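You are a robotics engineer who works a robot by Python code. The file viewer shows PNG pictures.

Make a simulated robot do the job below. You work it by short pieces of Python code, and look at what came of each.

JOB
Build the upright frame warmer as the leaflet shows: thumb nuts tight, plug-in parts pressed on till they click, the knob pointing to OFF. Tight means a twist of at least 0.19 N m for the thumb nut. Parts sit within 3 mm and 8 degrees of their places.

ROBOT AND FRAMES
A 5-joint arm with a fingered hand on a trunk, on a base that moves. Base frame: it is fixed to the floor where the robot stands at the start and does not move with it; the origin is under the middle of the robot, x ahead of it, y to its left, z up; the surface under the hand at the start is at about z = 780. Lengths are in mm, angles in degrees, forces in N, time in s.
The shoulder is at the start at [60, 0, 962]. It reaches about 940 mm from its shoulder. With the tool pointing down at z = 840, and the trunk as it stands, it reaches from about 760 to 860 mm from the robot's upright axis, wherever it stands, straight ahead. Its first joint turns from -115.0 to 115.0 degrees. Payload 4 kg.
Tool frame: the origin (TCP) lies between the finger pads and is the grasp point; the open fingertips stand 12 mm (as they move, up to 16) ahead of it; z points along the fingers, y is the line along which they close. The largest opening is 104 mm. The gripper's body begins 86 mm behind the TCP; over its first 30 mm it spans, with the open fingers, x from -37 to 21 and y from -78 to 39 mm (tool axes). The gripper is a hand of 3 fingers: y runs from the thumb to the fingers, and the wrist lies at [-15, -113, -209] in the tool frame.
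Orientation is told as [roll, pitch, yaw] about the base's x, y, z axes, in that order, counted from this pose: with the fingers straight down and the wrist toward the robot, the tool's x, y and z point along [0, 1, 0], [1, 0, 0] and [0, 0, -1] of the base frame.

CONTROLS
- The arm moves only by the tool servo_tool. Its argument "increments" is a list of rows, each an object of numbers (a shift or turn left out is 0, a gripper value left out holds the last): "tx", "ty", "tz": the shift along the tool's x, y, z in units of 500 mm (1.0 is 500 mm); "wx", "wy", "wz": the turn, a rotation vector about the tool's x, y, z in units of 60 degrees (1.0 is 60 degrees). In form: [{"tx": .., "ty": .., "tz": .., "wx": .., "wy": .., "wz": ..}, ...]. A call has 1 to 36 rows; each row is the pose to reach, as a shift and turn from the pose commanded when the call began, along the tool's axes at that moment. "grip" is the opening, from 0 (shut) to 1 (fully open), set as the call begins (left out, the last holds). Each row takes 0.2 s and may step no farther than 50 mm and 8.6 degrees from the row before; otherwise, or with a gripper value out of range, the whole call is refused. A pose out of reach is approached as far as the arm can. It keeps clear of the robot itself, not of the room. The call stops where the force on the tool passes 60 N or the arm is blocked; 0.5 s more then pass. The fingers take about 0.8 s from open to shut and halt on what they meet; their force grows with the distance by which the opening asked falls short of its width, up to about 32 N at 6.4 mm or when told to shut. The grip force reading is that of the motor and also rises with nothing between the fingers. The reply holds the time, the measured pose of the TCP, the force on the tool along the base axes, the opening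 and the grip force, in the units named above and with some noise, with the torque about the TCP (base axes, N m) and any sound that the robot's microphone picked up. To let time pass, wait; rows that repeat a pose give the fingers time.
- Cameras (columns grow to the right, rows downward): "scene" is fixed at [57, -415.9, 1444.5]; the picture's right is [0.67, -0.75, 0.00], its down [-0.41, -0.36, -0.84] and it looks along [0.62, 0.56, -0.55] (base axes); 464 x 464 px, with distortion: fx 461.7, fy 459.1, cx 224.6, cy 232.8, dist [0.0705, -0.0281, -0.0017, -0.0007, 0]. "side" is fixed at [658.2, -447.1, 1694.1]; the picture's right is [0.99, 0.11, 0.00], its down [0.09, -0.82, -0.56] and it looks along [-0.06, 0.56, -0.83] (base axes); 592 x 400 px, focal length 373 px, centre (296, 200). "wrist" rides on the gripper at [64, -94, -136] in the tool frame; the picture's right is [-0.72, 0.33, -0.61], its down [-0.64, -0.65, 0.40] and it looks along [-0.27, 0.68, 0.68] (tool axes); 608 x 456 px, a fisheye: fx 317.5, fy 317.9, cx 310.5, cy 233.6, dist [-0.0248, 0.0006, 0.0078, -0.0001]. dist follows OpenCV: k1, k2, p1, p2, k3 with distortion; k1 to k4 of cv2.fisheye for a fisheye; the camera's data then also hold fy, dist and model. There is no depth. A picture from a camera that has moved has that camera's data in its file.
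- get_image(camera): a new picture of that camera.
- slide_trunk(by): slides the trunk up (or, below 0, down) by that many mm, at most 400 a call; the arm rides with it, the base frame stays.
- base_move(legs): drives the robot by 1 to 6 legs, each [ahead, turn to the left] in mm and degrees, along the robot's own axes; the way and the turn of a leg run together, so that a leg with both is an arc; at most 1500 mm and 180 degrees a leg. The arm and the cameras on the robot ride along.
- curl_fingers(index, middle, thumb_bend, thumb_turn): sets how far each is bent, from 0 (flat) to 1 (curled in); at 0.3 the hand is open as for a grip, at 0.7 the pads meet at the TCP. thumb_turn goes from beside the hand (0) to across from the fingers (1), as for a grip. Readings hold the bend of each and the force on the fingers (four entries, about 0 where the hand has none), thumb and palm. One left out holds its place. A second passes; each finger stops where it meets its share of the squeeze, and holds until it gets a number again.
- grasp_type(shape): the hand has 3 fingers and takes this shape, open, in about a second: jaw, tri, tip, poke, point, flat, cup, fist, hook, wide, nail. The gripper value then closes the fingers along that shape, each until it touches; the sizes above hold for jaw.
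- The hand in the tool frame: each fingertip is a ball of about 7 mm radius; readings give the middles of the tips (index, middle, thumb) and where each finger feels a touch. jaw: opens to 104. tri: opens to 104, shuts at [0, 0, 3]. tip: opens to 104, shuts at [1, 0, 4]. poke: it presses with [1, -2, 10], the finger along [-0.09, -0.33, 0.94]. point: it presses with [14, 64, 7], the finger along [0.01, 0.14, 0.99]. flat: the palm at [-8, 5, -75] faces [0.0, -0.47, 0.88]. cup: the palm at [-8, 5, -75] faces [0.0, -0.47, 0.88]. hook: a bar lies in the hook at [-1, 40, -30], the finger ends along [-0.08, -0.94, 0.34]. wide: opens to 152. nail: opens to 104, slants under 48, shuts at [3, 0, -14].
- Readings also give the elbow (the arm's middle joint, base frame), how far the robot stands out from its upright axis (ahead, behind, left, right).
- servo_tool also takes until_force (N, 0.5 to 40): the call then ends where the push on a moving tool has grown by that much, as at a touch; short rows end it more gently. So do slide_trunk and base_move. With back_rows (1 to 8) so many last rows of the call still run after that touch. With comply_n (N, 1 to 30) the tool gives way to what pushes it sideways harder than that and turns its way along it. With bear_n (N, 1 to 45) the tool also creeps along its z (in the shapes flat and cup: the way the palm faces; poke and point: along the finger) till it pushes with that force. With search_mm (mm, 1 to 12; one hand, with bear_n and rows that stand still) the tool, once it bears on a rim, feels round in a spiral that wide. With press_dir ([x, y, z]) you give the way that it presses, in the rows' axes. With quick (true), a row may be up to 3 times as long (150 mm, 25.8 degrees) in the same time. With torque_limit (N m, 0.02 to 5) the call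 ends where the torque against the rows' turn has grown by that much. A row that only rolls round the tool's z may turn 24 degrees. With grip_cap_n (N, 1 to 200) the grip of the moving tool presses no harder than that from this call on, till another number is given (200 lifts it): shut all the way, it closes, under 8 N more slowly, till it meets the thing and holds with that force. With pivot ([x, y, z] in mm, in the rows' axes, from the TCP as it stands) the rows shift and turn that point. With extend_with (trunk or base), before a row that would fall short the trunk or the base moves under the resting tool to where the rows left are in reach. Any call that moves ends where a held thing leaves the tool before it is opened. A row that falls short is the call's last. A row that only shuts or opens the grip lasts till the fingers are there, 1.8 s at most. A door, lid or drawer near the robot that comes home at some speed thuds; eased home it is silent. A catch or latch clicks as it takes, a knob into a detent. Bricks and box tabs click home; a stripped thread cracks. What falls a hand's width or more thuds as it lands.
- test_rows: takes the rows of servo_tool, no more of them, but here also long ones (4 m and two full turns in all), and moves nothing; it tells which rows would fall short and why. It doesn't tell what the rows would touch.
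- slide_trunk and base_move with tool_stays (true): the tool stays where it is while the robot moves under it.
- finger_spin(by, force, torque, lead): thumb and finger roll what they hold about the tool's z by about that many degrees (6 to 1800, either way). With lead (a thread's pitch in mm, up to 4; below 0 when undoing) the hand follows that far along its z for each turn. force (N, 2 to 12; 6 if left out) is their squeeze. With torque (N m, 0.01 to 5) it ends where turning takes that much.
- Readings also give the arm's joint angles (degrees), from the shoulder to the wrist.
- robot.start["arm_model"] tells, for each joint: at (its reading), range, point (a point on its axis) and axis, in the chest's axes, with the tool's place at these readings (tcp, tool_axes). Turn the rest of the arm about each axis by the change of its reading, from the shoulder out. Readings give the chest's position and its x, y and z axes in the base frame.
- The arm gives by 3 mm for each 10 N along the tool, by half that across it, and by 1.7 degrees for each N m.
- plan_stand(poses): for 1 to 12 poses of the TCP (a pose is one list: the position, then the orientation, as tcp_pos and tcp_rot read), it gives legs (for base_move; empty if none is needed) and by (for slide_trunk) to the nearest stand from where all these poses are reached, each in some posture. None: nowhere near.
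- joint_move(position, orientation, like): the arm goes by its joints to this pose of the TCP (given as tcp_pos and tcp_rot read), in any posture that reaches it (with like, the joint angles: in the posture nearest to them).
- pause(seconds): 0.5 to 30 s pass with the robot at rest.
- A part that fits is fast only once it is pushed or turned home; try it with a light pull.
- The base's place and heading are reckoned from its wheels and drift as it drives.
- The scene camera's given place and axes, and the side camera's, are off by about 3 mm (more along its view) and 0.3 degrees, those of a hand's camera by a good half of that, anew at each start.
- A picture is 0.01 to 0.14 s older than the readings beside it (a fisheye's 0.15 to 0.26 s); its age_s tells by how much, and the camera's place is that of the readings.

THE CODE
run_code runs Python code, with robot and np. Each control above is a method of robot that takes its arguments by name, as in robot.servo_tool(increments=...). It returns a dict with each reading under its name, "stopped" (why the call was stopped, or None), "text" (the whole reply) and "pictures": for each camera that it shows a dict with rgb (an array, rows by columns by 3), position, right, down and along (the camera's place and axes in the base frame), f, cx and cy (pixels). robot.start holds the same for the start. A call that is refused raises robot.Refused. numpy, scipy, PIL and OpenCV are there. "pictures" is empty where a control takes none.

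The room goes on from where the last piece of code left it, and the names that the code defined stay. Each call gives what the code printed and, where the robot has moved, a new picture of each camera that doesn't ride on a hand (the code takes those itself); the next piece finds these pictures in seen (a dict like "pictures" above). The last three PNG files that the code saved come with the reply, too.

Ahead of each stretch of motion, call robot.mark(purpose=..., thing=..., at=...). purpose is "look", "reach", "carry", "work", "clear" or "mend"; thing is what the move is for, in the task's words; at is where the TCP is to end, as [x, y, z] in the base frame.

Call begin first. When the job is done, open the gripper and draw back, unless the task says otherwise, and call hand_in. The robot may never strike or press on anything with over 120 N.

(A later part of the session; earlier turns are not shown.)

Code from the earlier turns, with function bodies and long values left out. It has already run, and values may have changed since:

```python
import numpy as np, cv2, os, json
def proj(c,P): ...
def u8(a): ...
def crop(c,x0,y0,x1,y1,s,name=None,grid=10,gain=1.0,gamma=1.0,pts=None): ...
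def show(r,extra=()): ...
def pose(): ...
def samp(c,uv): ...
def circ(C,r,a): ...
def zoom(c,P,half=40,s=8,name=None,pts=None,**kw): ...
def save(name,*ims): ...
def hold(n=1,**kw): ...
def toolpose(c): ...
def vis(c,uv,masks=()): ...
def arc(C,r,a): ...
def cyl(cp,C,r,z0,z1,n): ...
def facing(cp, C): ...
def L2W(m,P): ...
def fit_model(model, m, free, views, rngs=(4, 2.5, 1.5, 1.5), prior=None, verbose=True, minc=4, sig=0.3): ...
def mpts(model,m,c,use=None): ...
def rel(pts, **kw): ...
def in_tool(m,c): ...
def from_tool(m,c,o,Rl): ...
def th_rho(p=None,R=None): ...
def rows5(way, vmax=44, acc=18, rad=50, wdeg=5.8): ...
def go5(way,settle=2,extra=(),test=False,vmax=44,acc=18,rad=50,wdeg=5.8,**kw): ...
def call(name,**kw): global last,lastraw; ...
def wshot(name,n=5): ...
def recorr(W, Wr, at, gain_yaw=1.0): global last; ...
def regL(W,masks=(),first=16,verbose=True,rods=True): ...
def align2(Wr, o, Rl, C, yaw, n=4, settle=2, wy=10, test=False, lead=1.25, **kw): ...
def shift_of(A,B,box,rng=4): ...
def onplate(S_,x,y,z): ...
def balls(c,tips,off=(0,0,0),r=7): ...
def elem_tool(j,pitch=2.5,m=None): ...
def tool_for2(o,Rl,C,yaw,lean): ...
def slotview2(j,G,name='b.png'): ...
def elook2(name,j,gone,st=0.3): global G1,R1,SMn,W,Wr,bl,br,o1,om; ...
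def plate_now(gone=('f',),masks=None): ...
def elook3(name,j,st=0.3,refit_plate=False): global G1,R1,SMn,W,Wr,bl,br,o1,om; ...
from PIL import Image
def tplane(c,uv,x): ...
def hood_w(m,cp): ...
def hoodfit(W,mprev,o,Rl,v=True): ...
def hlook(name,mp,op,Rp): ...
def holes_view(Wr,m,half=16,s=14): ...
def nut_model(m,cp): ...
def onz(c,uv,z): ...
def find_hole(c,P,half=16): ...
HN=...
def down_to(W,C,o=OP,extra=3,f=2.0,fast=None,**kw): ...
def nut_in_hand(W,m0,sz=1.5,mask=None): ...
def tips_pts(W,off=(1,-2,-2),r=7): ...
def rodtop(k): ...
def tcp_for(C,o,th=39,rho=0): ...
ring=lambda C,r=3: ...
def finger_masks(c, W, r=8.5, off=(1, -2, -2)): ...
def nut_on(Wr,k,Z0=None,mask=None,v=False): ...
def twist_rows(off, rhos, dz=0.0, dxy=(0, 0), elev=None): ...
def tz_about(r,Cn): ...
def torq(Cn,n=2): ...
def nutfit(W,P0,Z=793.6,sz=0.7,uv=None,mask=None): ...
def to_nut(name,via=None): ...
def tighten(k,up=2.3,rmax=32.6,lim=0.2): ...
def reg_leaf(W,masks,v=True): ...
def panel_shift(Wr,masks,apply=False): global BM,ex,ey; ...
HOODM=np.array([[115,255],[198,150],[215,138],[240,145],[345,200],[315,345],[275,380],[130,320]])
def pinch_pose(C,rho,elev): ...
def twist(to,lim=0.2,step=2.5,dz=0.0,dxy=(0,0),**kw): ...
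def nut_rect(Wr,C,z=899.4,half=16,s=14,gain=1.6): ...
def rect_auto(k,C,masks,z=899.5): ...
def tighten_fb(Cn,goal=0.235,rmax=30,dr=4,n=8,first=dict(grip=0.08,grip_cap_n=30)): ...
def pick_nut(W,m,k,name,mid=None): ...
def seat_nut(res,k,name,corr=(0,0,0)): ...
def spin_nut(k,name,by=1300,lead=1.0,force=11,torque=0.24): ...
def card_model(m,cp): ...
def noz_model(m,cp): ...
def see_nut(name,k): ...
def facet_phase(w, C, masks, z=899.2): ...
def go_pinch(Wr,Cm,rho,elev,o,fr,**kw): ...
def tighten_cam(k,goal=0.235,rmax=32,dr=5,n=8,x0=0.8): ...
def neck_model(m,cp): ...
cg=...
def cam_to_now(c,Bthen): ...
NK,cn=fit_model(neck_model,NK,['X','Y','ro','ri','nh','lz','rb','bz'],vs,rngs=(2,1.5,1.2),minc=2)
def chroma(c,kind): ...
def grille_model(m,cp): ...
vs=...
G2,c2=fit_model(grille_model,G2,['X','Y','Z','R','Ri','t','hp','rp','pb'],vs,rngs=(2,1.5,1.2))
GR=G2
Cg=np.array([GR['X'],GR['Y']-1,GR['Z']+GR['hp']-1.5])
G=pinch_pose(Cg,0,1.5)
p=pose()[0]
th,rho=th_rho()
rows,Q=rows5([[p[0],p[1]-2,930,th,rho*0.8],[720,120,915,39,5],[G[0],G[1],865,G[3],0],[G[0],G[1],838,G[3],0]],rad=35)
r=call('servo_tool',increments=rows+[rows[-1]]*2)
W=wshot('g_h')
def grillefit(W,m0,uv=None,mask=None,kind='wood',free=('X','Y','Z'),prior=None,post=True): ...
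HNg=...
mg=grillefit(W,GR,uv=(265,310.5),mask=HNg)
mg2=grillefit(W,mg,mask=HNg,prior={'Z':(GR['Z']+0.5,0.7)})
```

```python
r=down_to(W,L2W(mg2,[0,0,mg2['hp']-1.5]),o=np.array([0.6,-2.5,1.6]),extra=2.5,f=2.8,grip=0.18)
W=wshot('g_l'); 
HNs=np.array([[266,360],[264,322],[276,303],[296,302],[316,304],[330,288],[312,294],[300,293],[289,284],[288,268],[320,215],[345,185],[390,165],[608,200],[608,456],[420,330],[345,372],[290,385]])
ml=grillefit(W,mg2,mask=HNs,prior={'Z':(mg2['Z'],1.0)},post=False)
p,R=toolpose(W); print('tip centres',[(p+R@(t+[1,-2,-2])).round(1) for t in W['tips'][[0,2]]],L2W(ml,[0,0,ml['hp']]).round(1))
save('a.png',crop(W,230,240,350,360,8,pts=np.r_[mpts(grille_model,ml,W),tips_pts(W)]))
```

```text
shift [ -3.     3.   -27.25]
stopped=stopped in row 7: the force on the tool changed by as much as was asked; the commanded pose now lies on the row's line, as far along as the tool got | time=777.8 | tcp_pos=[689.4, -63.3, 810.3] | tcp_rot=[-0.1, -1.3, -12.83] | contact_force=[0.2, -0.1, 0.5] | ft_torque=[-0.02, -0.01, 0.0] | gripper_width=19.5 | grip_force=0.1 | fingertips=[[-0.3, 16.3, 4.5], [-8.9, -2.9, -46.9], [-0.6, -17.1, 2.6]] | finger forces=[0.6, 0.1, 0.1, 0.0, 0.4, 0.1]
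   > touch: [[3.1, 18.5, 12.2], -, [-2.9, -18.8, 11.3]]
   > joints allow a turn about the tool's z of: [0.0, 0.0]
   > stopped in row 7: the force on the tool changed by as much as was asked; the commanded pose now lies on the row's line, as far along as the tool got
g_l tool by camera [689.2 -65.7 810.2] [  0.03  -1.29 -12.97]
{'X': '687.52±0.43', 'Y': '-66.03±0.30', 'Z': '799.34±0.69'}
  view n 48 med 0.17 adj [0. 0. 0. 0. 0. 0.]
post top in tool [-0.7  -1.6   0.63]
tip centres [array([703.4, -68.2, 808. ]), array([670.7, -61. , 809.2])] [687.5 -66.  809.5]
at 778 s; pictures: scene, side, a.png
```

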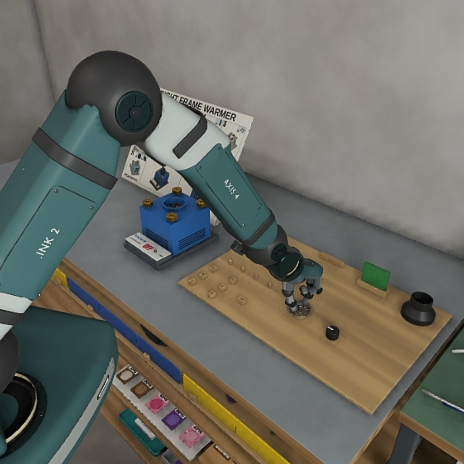

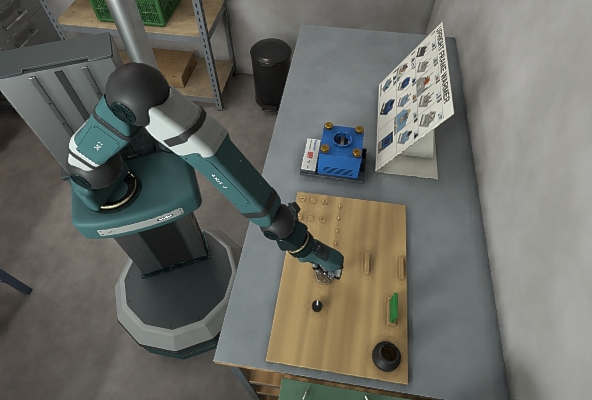

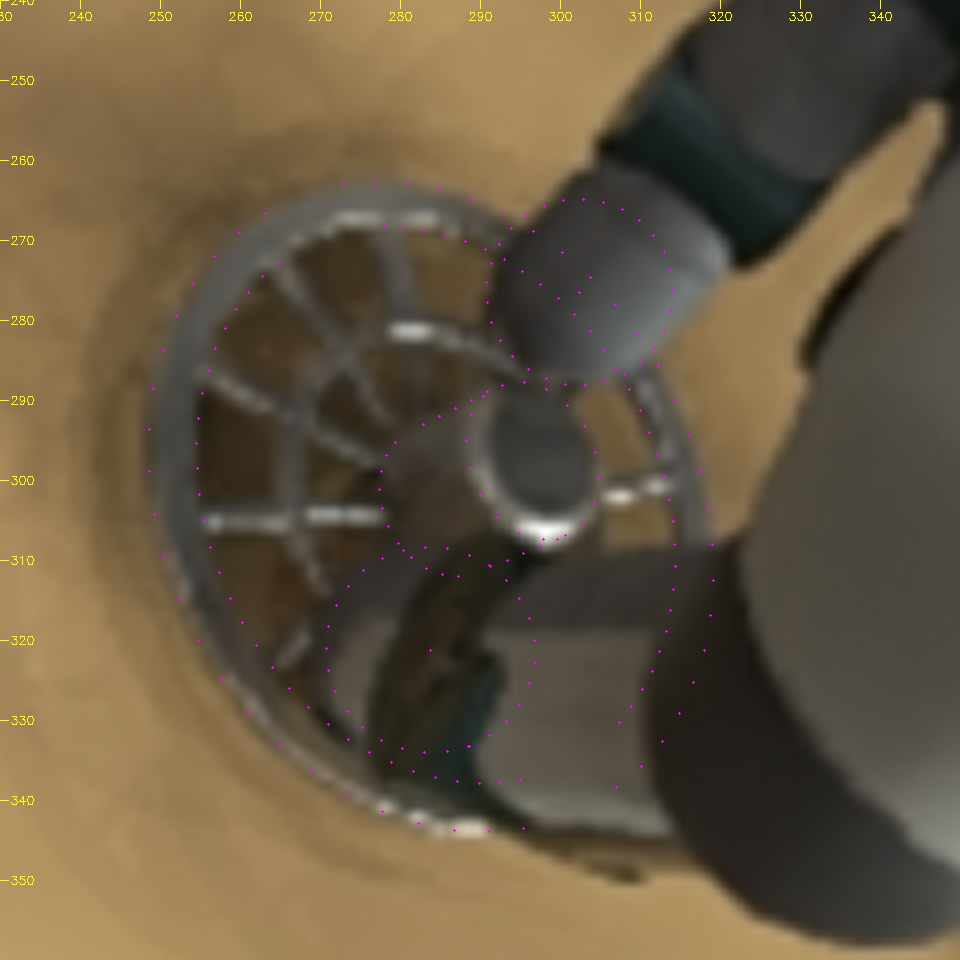

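```python
R=pose()[1]; d=R@[-1.5,0,0]; d[2]=0.0
r=rel([d,d])
r=rel([[0,0,-0.7]],grip=0.0,grip_cap_n=6,extra=['fingertips','finger forces'])
r=hold(2)
W=wshot('g_g'); HNc=np.array([[270,355],[268,316],[280,296],[296,296],[316,300],[330,288],[312,297],[296,297],[286,288],[285,272],[320,215],[345,185],[390,165],[608,200],[608,456],[420,330],[345,372],[290,385]])
mgg=grillefit(W,ml,mask=HNc,prior={'Z':(mg2['Z'],1.0)},post=False)
save('a.png',crop(W,230,240,350,360,8,pts=np.r_[mpts(grille_model,mgg,W),tips_pts(W)]))
```

```text
stopped=None | time=778.3 | tcp_pos=[690.1, -64.9, 809.2] | tcp_rot=[0.0, -1.2, -12.93] | contact_force=[-0.1, 0.5, 0.1] | ft_torque=[-0.02, -0.01, 0.01] | gripper_width=20.0 | grip_force=0.0
   > joints allow a turn about the tool's z of: [0.0, 0.0]
stopped=None | time=779.4 | tcp_pos=[690.2, -65.0, 809.3] | tcp_rot=[-0.1, -1.4, -12.83] | contact_force=[0.0, 0.5, 1.9] | ft_torque=[-0.01, 0.01, 0.0] | gripper_width=9.7 | grip_force=6.3 | fingertips=[[1.3, 10.5, 4.4], [-9.3, -2.2, -49.4], [0.0, -12.6, 2.9]] | finger forces=[4.6, 0.0, 0.1, 0.0, 5.6, 0.0]
   > touch: [[3.3, 12.7, 12.1], -, [-0.9, -11.7, 7.1]]
   > joints allow a turn about the tool's z of: [0.0, 0.0]
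stopped=None | time=780.0 | tcp_pos=[690.0, -65.0, 809.3] | tcp_rot=[-0.1, -1.4, -12.83] | contact_force=[0.2, -0.8, 1.7] | ft_torque=[0.01, 0.0, 0.0] | gripper_width=9.1 | grip_force=5.5 | fingertips=[[1.3, 10.5, 4.4], [-8.6, -3.2, -53.4], [0.0, -12.6, 2.9]] | finger forces=[5.0, 0.0, 0.1, 0.1, 6.3, 0.0]
   > mean force: [-0.18, 0.48, 2.64]
   > touch: [[2.7, 12.4, 10.1], -, [-1.4, -11.3, 7.1]]
   > joints allow a turn about the tool's z of: [0.0, 0.0]
g_g tool by camera [689.3 -65.7 809. ] [ -0.04  -1.1  -12.88]
{'X': '688.81±0.54', 'Y': '-66.96±0.38', 'Z': '798.97±0.86'}
  view n 24 med 0.27 adj [0. 0. 0. 0. 0. 0.]
post top in tool [-1.3  -0.19 -0.22]
at 780 s; pictures: scene, side, a.png
```

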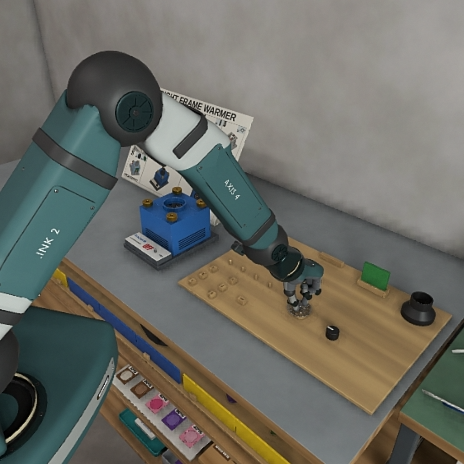

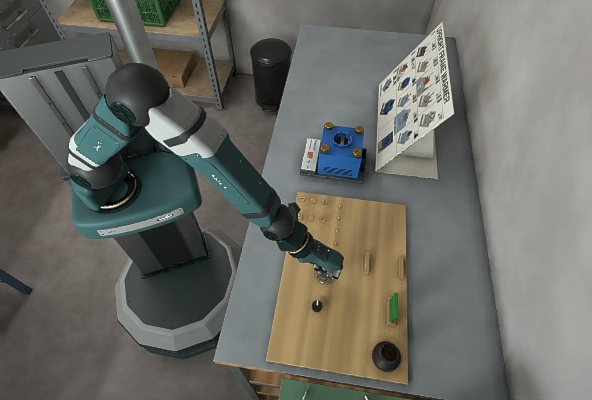

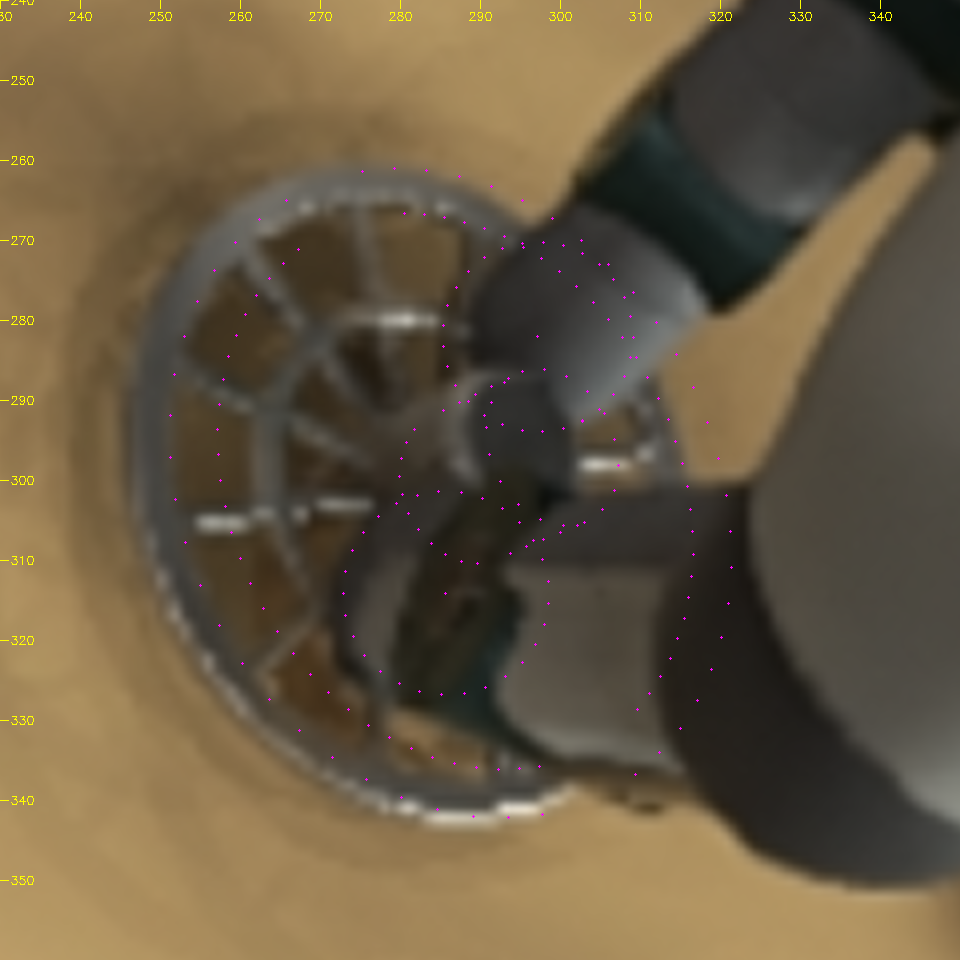

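```python
robot.mark(purpose='carry',thing='grille',at=[float(NK['X']+2),float(NK['Y']+1),897.0])
r=rel([[0,0,z] for z in (3,8,15,21,23,23,23)],extra=['fingertips','finger forces'])
W=wshot('g_c'); p,R=toolpose(W)
def grille_in_hand(W,kind,top=(0.6,-1.5,0),mask=None,m0=None):
    mask=HNc if mask is None else mask; p,R=toolpose(W); best=None
    for dx in (0,-1.5,1.5):
        for dy in (0,-1.5,1.5):
            q=p+R@(np.array(top)+[dx,dy,0])-[0,0,GR['hp']]; m=dict(GR,X=q[0],Y=q[1],Z=q[2],rx=0,ry=0) if m0 is None else dict(m0,X=m0['X']+dx,Y=m0['Y']+dy)
            c=chroma(W,kind); m,_=fit_model(grille_model,m,['X','Y','Z','rx','ry'],[dict(cam=c,use=('rim',),masks=[mask])],rngs=(2.5,1.5,1.2),prior={'Z':(m['Z'],1.0),'rx':(0,6),'ry':(0,6)},verbose=False)
            an=np.arange(0,360,4); P=L2W(m,circ([0,0,-0.25],23.4,an)); uv=proj(W,P); ok=vis(W,uv,[mask]); sc=samp(c,uv[ok])[...,0].mean()
            if best is None or sc<best[0]: best=(sc,m)
    m=best[1]; o,Rl=in_tool(m,W); print({k:round(m[k],2) for k in ('X','Y','Z','rx','ry')},'post top in tool',(o+Rl@[0,0,m['hp']]).round(2)); return m,o,Rl
mc,oc,Rc=grille_in_hand(W,'wood')
save('a.png',crop(W,220,240,350,360,8,pts=np.r_[mpts(grille_model,mc,W),tips_pts(W)]))
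```

```text
stopped=None | time=781.7 | tcp_pos=[690.0, -65.6, 832.3] | tcp_rot=[-0.2, -1.4, -12.83] | contact_force=[0.7, 0.4, -0.1] | ft_torque=[-0.01, 0.0, 0.01] | gripper_width=8.4 | grip_force=6.2 | fingertips=[[1.3, 10.5, 4.4], [-8.0, -2.9, -58.0], [-0.3, -12.6, 3.8]] | finger forces=[5.1, 0.0, 0.0, 0.0, 5.2, 0.0]
   > mean force: [-0.07, -0.34, 0.03]
   > touch: [[0.9, 6.0, 4.5], -, [0.5, -7.1, 4.1]]
   > joints allow a turn about the tool's z of: [0.0, 0.0]
g_c tool by camera [690.8 -65.9 831.7] [ -0.07  -1.18 -12.96]
{'X': np.float64(689.15), 'Y': np.float64(-62.95), 'Z': np.float64(821.48), 'rx': np.float64(2.67), 'ry': np.float64(0.71)} post top in tool [ 2.04 -2.06  0.01]
at 782 s; pictures: scene, side, a.png
```

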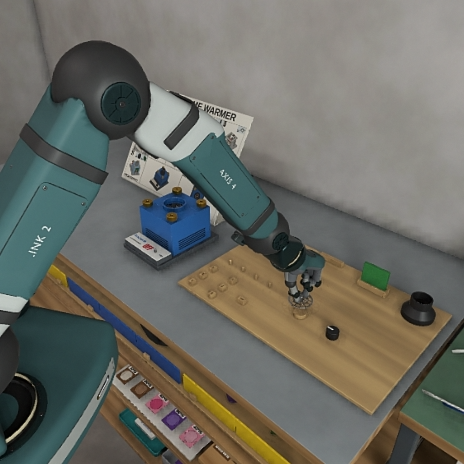

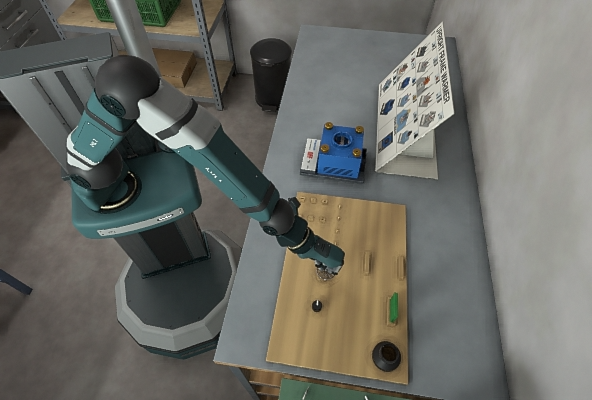

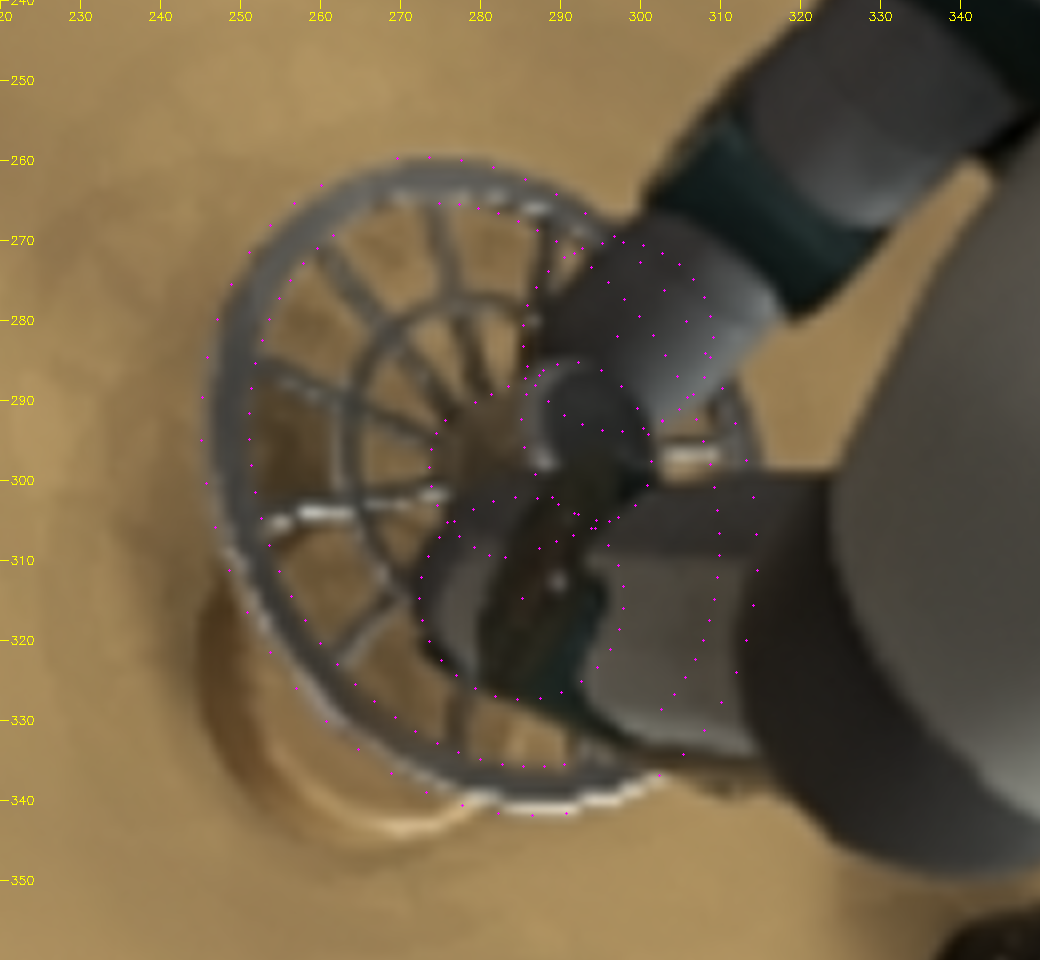

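```python
Cn0=np.array([NK['X'],NK['Y'],906.0]); P=tcp_for(Cn0,oc,38.5,0); p=pose()[0]
r=go5([[p[0],p[1],870,38.5,0],[705,150,932,38.5,0],[P[0],P[1],934,38.5,0],[*P,38.5,0]],acc=10,vmax=40,rad=40,extra=['fingertips','finger forces'])
W=wshot('g_p'); GB=np.array([[240,255],[320,255],[320,345],[240,345]]); Wr=regL(W,[HNc,GB])
def chroma(c,kind):
    im=np.asarray(c['rgb'],np.float32); s=im.sum(2)+30
    g={'wood':(im[...,0]-im[...,2])/s*900+60,'blue':(im[...,2]-im[...,0])/s*500+60,'both':np.abs(im[...,2]-im[...,0])/s*600+60}[kind]
    return dict(c,rgb=np.repeat(g[...,None],3,2))
mp=from_tool(mc,Wr,oc,Rc); print({k:round(mp[k],2) for k in ('X','Y','Z','rx','ry')})
save('a.png',crop(Wr,200,230,350,380,6.4,pts=np.r_[mpts(grille_model,mp,Wr),mpts(neck_model,NK,Wr,use=('in_top',))],gain=1.3),crop(chroma(Wr,'blue'),200,230,350,380,6.4))
```

```text
stopped=None | time=785.2 | tcp_pos=[706.3, 317.7, 919.4] | tcp_rot=[0.0, -1.6, 23.97] | contact_force=[-0.3, -0.1, 0.4] | ft_torque=[0.01, 0.05, 0.03] | gripper_width=8.4 | grip_force=6.8 | fingertips=[[0.8, 10.3, 4.3], [-8.0, -2.9, -58.0], [-0.3, -12.6, 3.8]] | finger forces=[5.1, 0.1, 0.1, 0.1, 5.1, 0.1]
   > mean force: [-0.18, 0.04, -0.3]
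   > touch: [[0.6, 5.9, 4.0], -, [0.0, -7.0, 2.9]]
   > joints allow a turn about the tool's z of: [0.0, 0.0]
g_p tool by camera [706.2 316.6 920.6] [ 0.01 -1.58 23.99]
regL {'leaf': 113, 'panel': 26} med 0.027 adj [-0.73 -1.27 -0.69 -0.13  0.05 -0.14] sd [0.02 0.01 0.05] tool [705.47 315.31 919.92] [-0.09 -1.48 23.86]
{'X': np.float64(702.43), 'Y': np.float64(316.66), 'Z': np.float64(909.66), 'rx': np.float64(2.58), 'ry': np.float64(0.43)}
at 785 s; pictures: scene, side, a.png
```

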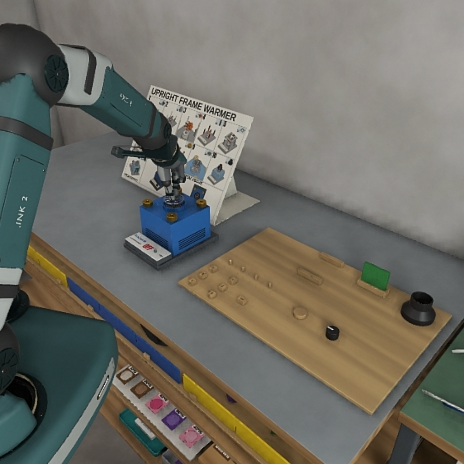

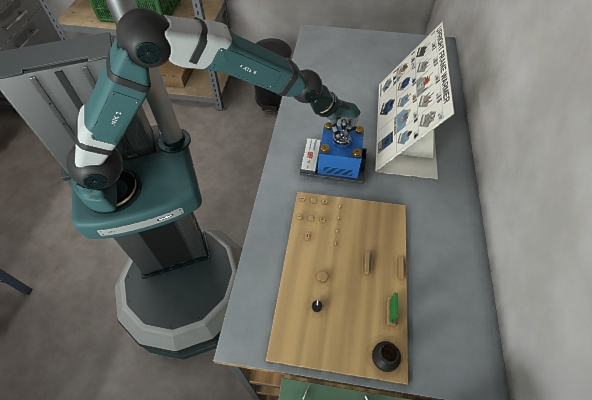

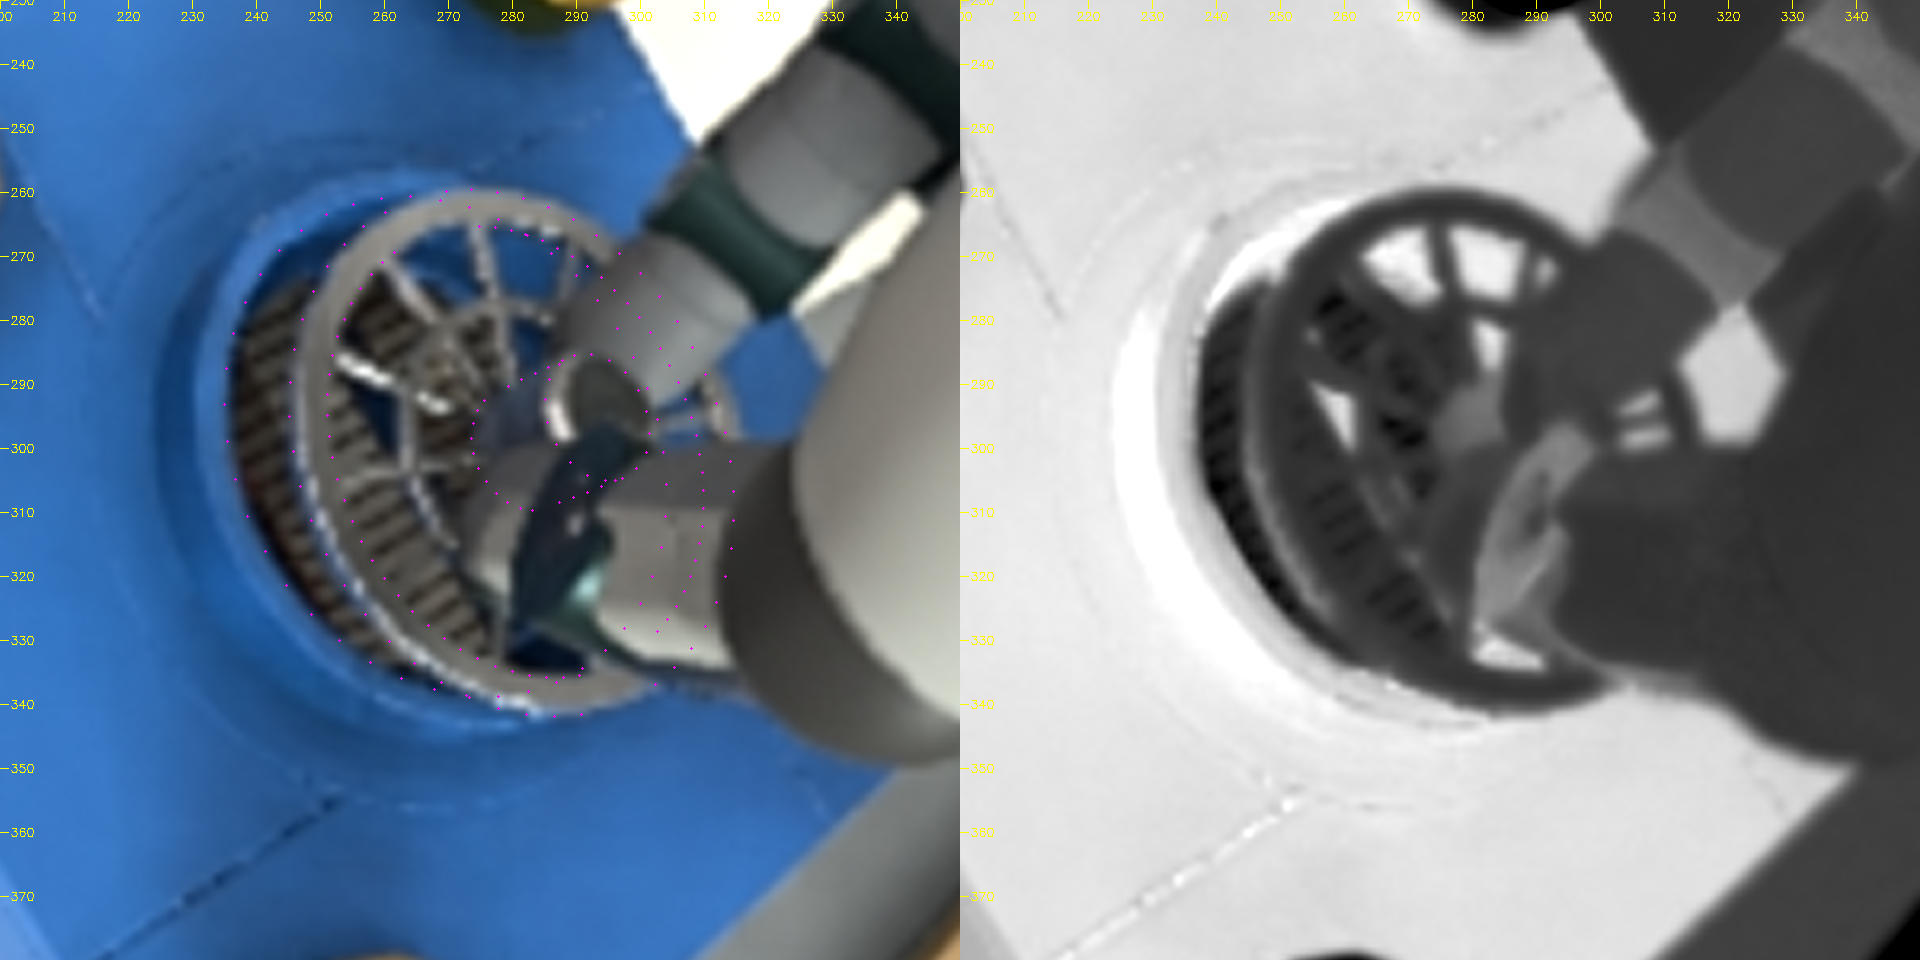

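```python
recorr(W,Wr,pose()[0])
r=align2(Wr,oc,Rc,[NK['X'],NK['Y'],898.0],None,n=4,lead=1.5)
W=wshot('g_q'); Wr=regL(W,[HNc,GB]); mp=from_tool(mc,Wr,oc,Rc); print({k:round(mp[k],2) for k in ('X','Y','Z','rx','ry')},NK['X'],NK['Y'])
save('a.png',crop(Wr,225,240,335,360,8,pts=np.r_[mpts(grille_model,mp,Wr,use=('rim_','post_top')),mpts(neck_model,NK,Wr,use=('in_top',))],gain=1.3),crop(Wr,225,240,335,360,8,gain=1.3))
```

```text
recorr by [-0.72 -1.28  0.  ] -0.14  total at 700,200: [  3.2 -12.5   0. ] -0.96
aim: th,rho [39.65 -3.69] part [-0.    0.   40.07] shift [  4.21   3.35 -11.53]
stopped=None | time=786.5 | tcp_pos=[710.8, 320.0, 908.3] | tcp_rot=[-2.2, -2.6, 27.04] | contact_force=[0.2, -0.8, -0.1] | ft_torque=[-0.01, 0.01, 0.0] | gripper_width=8.4 | grip_force=5.9
   > mean force: [-0.34, 0.06, -0.1]
   > touch: [[1.2, 6.2, 4.2], -, [-0.1, -6.7, 3.8]]
   > joints allow a turn about the tool's z of: [0.0, 0.0]
g_q tool by camera [709.9 318.2 908.9] [-2.38 -2.6  27.07]
regL {'leaf': 116, 'panel': 25} med 0.025 adj [ 0.06  1.3   0.26 -0.04  0.06  0.03] sd [0.02 0.01 0.05] tool [709.97 319.45 909.13] [-2.39 -2.53 27.1 ]
{'X': np.float64(707.21), 'Y': np.float64(320.35), 'Z': np.float64(898.75), 'rx': np.float64(0.1), 'ry': np.float64(-0.08)} 706.9214928372346 319.52550946597273
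at 787 s; pictures: scene, side, a.png
```

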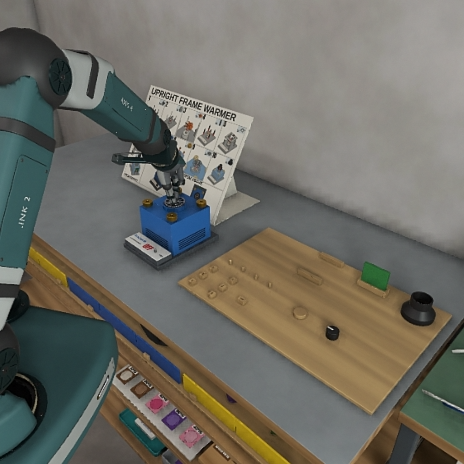

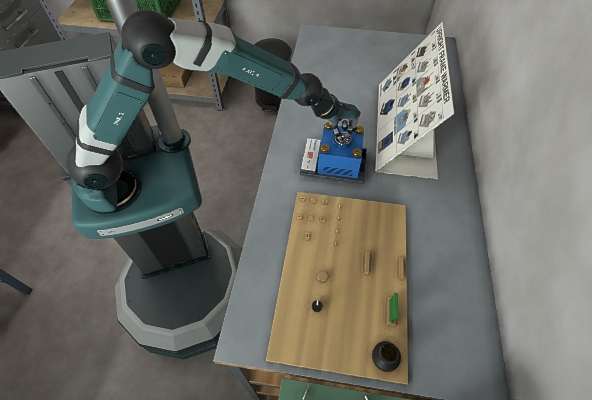

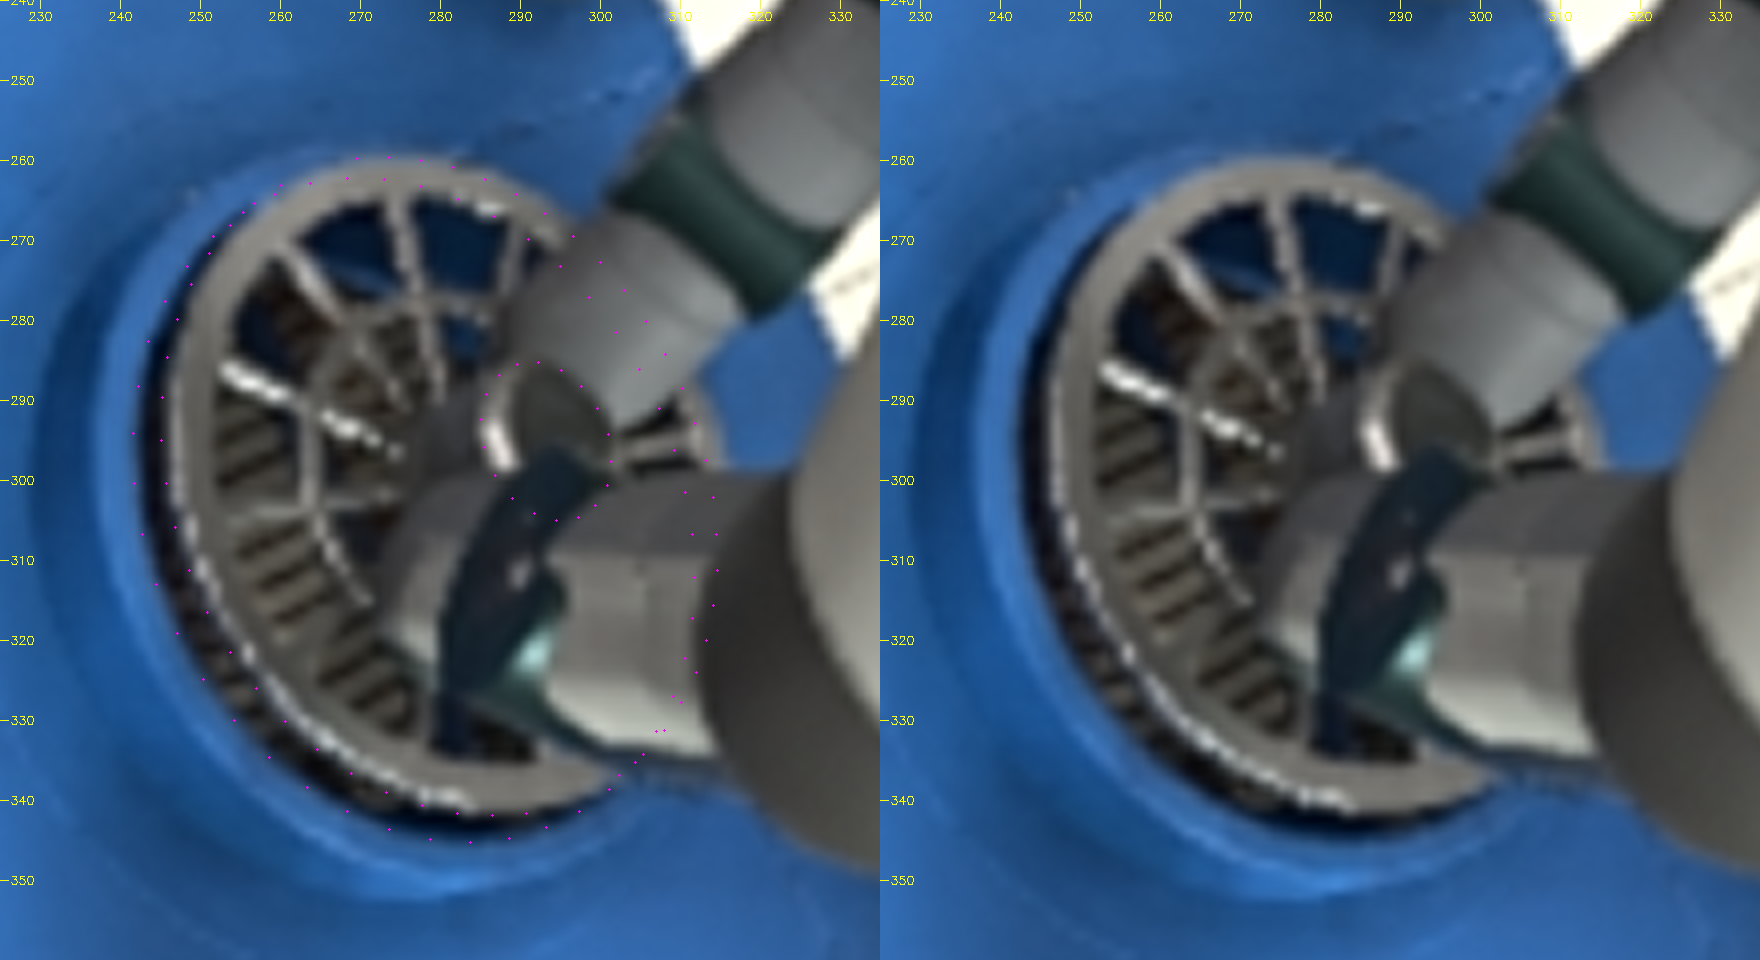

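```python
recorr(W,Wr,pose()[0])
r=rel([[-0.5,-1.2,-0.6],[-0.5,-1.2,-2],[-0.5,-1.2,-4],[-0.5,-1.2,-6],[-0.5,-1.2,-6],[-0.5,-1.2,-6]],extra=['fingertips','finger forces'])
W=wshot('g_r'); Wr=regL(W,[HNc,GB]); mp=from_tool(mc,Wr,oc,Rc); print({k:round(mp[k],2) for k in ('X','Y','Z','rx','ry')},NK['X'],NK['Y'])
save('a.png',crop(Wr,225,240,335,360,8,pts=np.r_[mpts(grille_model,mp,Wr,use=('rim','post_top')),mpts(neck_model,NK,Wr,use=('in_top',))],gain=1.3),crop(Wr,225,240,335,360,8,gain=1.3))
```

```text
recorr by [0.02 1.29 0.  ] 0.03  total at 700,200: [  3.3 -11.3   0. ] -0.93
stopped=None | time=787.8 | tcp_pos=[709.6, 319.4, 905.5] | tcp_rot=[-2.3, -2.7, 27.17] | contact_force=[-2.2, 1.6, 4.5] | ft_torque=[0.01, -0.03, 0.03] | gripper_width=8.3 | grip_force=6.1 | fingertips=[[0.8, 10.3, 4.3], [-8.0, -2.9, -58.0], [-0.3, -12.6, 3.8]] | finger forces=[8.3, 0.1, 0.0, 0.0, 7.8, 0.0]
   > mean force: [-1.29, 1.26, 4.67]
   > touch: [[-0.9, 8.7, 7.0], -, [-0.4, -8.0, 4.8]]
   > joints allow a turn about the tool's z of: [0.0, 0.0]
g_r tool by camera [709.3 320.6 906.1] [-2.33 -2.69 27.21]
regL {'leaf': 117, 'panel': 25} med 0.027 adj [-0.07 -2.28 -0.57 -0.17  0.01 -0.11] sd [0.02 0.01 0.05] tool [709.24 318.33 905.5 ] [-2.47 -2.6  27.11]
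{'X': np.float64(706.5), 'Y': np.float64(319.22), 'Z': np.float64(895.11), 'rx': np.float64(0.0), 'ry': np.float64(-0.13)} 706.9214928372346 319.52550946597273
at 788 s; pictures: scene, side, a.png
```

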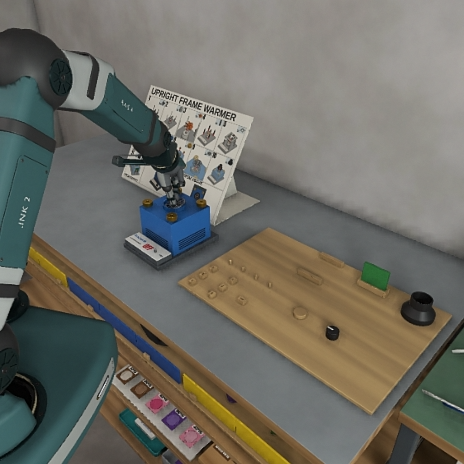

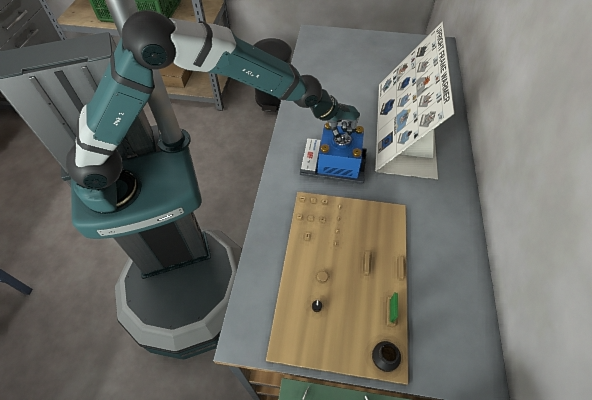

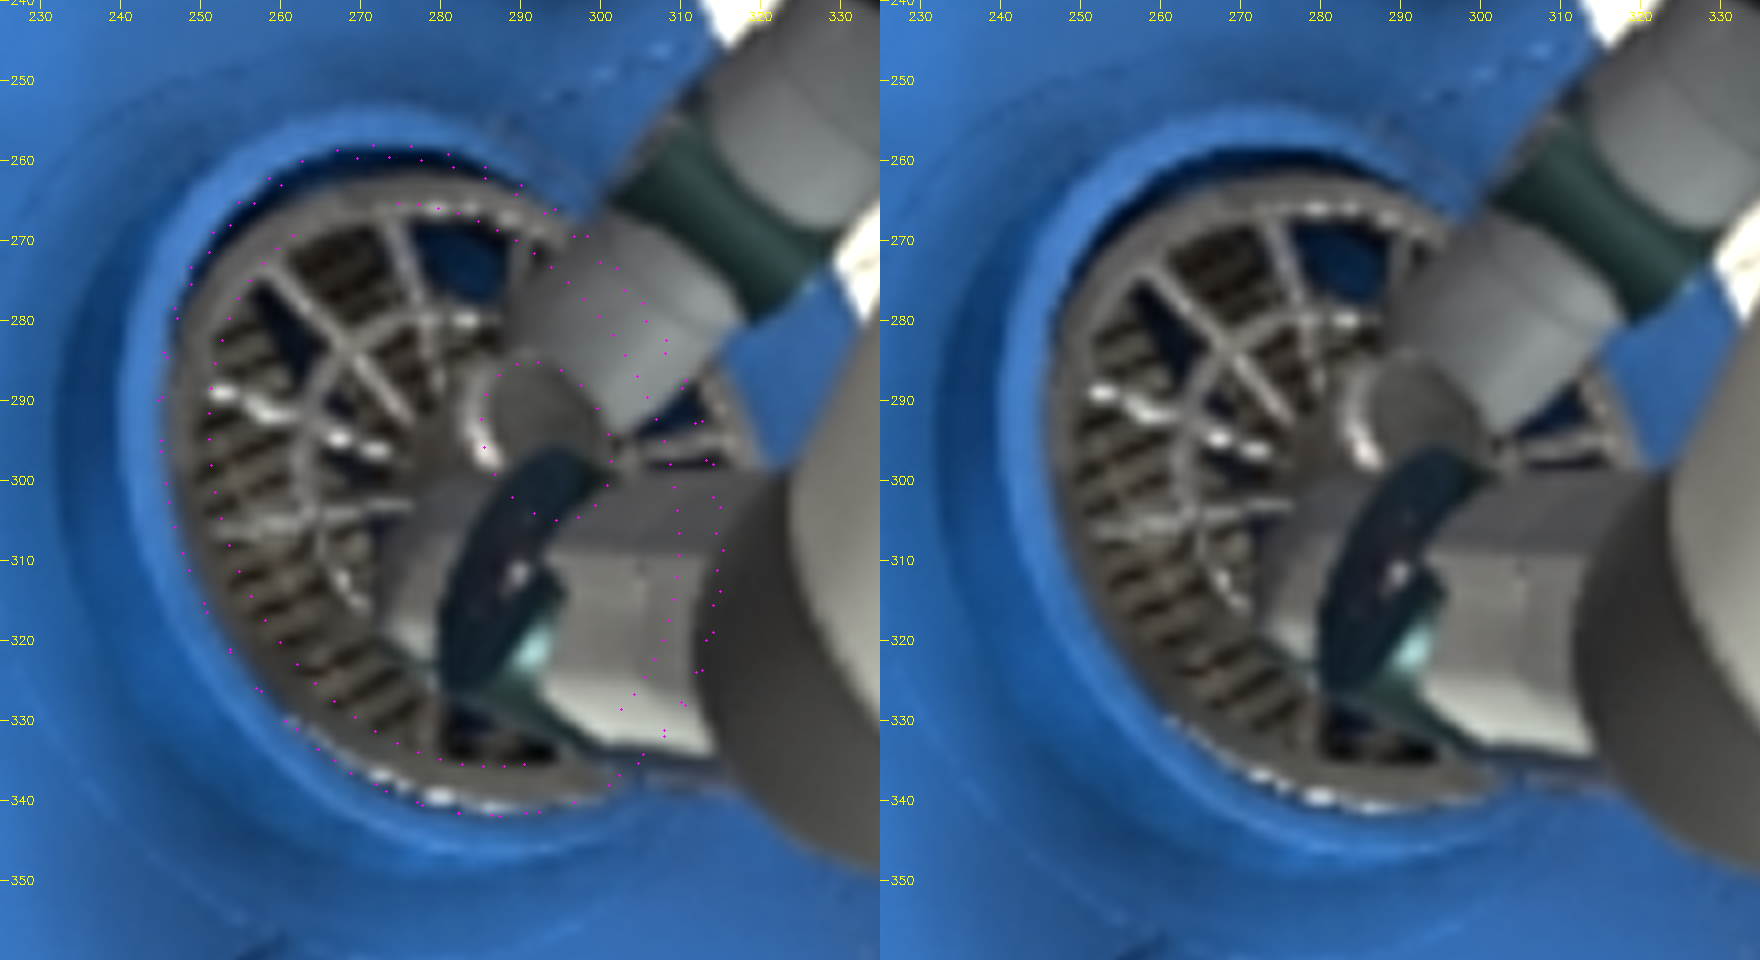

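```python
import inspect
print(pose())
```

```text
(array([709.6, 319.4, 905.5]), array([[-0.45458244,  0.88866796,  0.06020022],
       [ 0.88980212,  0.45612525, -0.01421048],
       [-0.04008724,  0.04710645, -0.99808516]]))
at 788 s; pictures: none, as the robot has not moved
```

```python
W=wshot('g_r2')
C=[NK['X'],NK['Y'],895]
print(NK,GR)
a=zoom(W,C,half=100,s=5,gamma=0.7)
pts=np.vstack([circ([NK['X'],NK['Y'],895],25.7,np.arange(0,360,6)),circ([NK['X'],NK['Y'],895],28.9,np.arange(0,360,6))])
b=zoom(W,C,half=100,s=5,gamma=0.7,pts=pts)
save('a.png',a,b)
Image.fromarray(u8(W['rgb'])).save('b.png')
```

```text
g_r2 tool by camera [709.3 320.6 906.1] [-2.33 -2.69 27.21]
{'X': np.float64(706.9214928372346), 'Y': np.float64(319.52550946597273), 'Z': 885.3, 'yaw': 0, 'nh': np.float64(9.693424856466091), 'ro': np.float64(28.90244044989551), 'ri': np.float64(25.716521082875296), 'lz': np.float64(-0.0040086409078100415), 'rb': np.float64(21.426126950467552), 'bz': np.float64(-1.9169954788479298)} {'X': np.float64(686.1332913007338), 'Y': np.float64(-64.4896314917101), 'Z': np.float64(798.7732318484707), 'yaw': 0, 'R': np.float64(25.121859755914574), 'Ri': np.float64(21.603925000429673), 't': np.float64(0.517021067337887), 'hp': np.float64(10.198922238534578), 'rp': np.float64(5.828746713859736), 'pb': np.float64(-0.8632351901343785)}
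at 788 s; pictures: a.png, b.png
```

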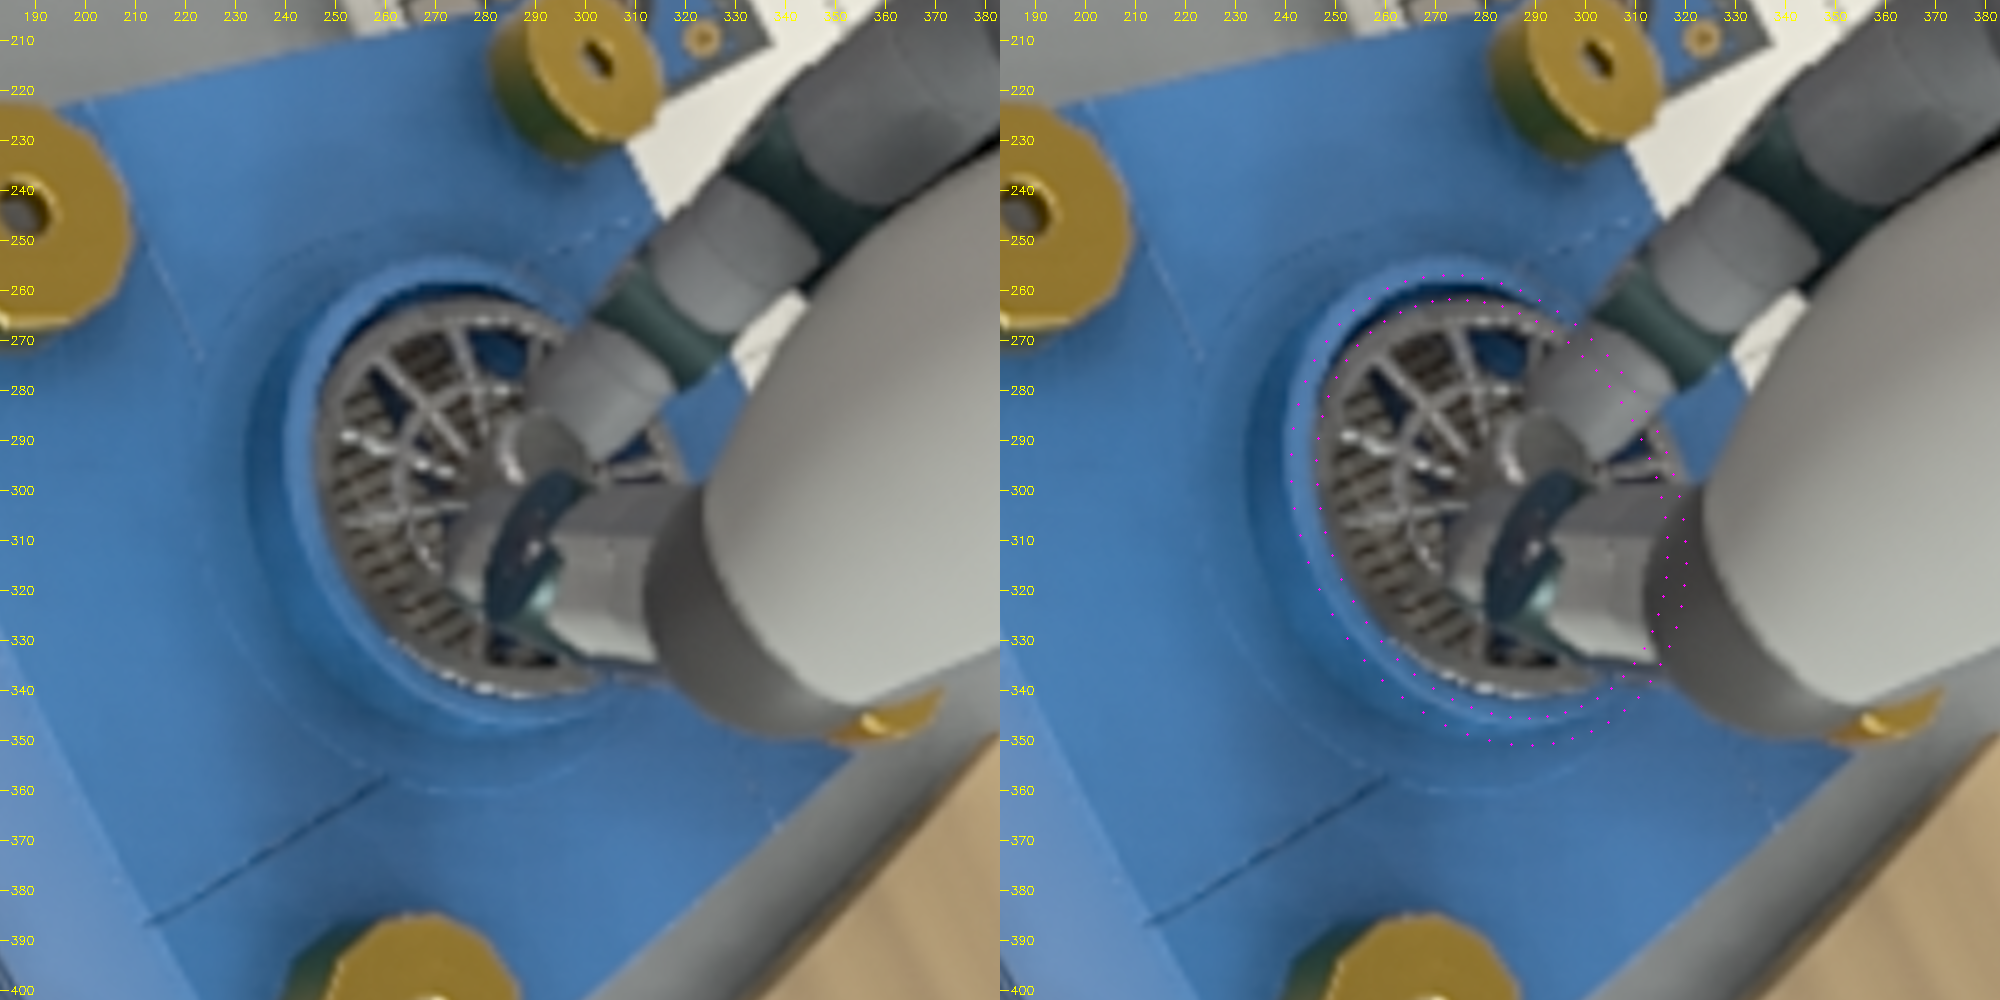

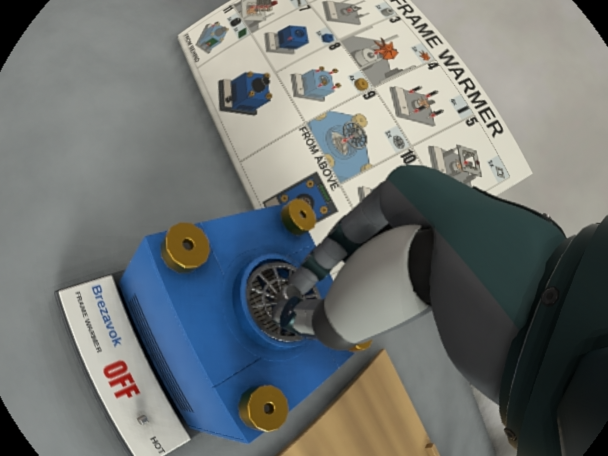

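```python
print(HNc, GB)
Wr=regL(W,[HNc,HOODM] if not isinstance(HOODM,list) or np.ndim(HOODM[0])==1 else [HNc]+HOODM)
pts=np.vstack([circ([NK['X'],NK['Y'],895],25.7,np.arange(0,360,6)),circ([NK['X'],NK['Y'],895],28.9,np.arange(0,360,6))])
b=zoom(Wr,C,half=60,s=10,gamma=0.7,pts=pts); save('a.png',b)
```

```text
[[270 355]
 [268 316]
 [280 296]
 [296 296]
 [316 300]
 [330 288]
 [312 297]
 [296 297]
 [286 288]
 [285 272]
 [320 215]
 [345 185]
 [390 165]
 [608 200]
 [608 456]
 [420 330]
 [345 372]
 [290 385]] [[240 255]
 [320 255]
 [320 345]
 [240 345]]
regL {'leaf': 114, 'panel': 25} med 0.027 adj [-0.08 -2.28 -0.58 -0.17  0.01 -0.11] sd [0.02 0.01 0.05] tool [709.24 318.33 905.49] [-2.47 -2.61 27.11]
at 788 s; pictures: a.png
```

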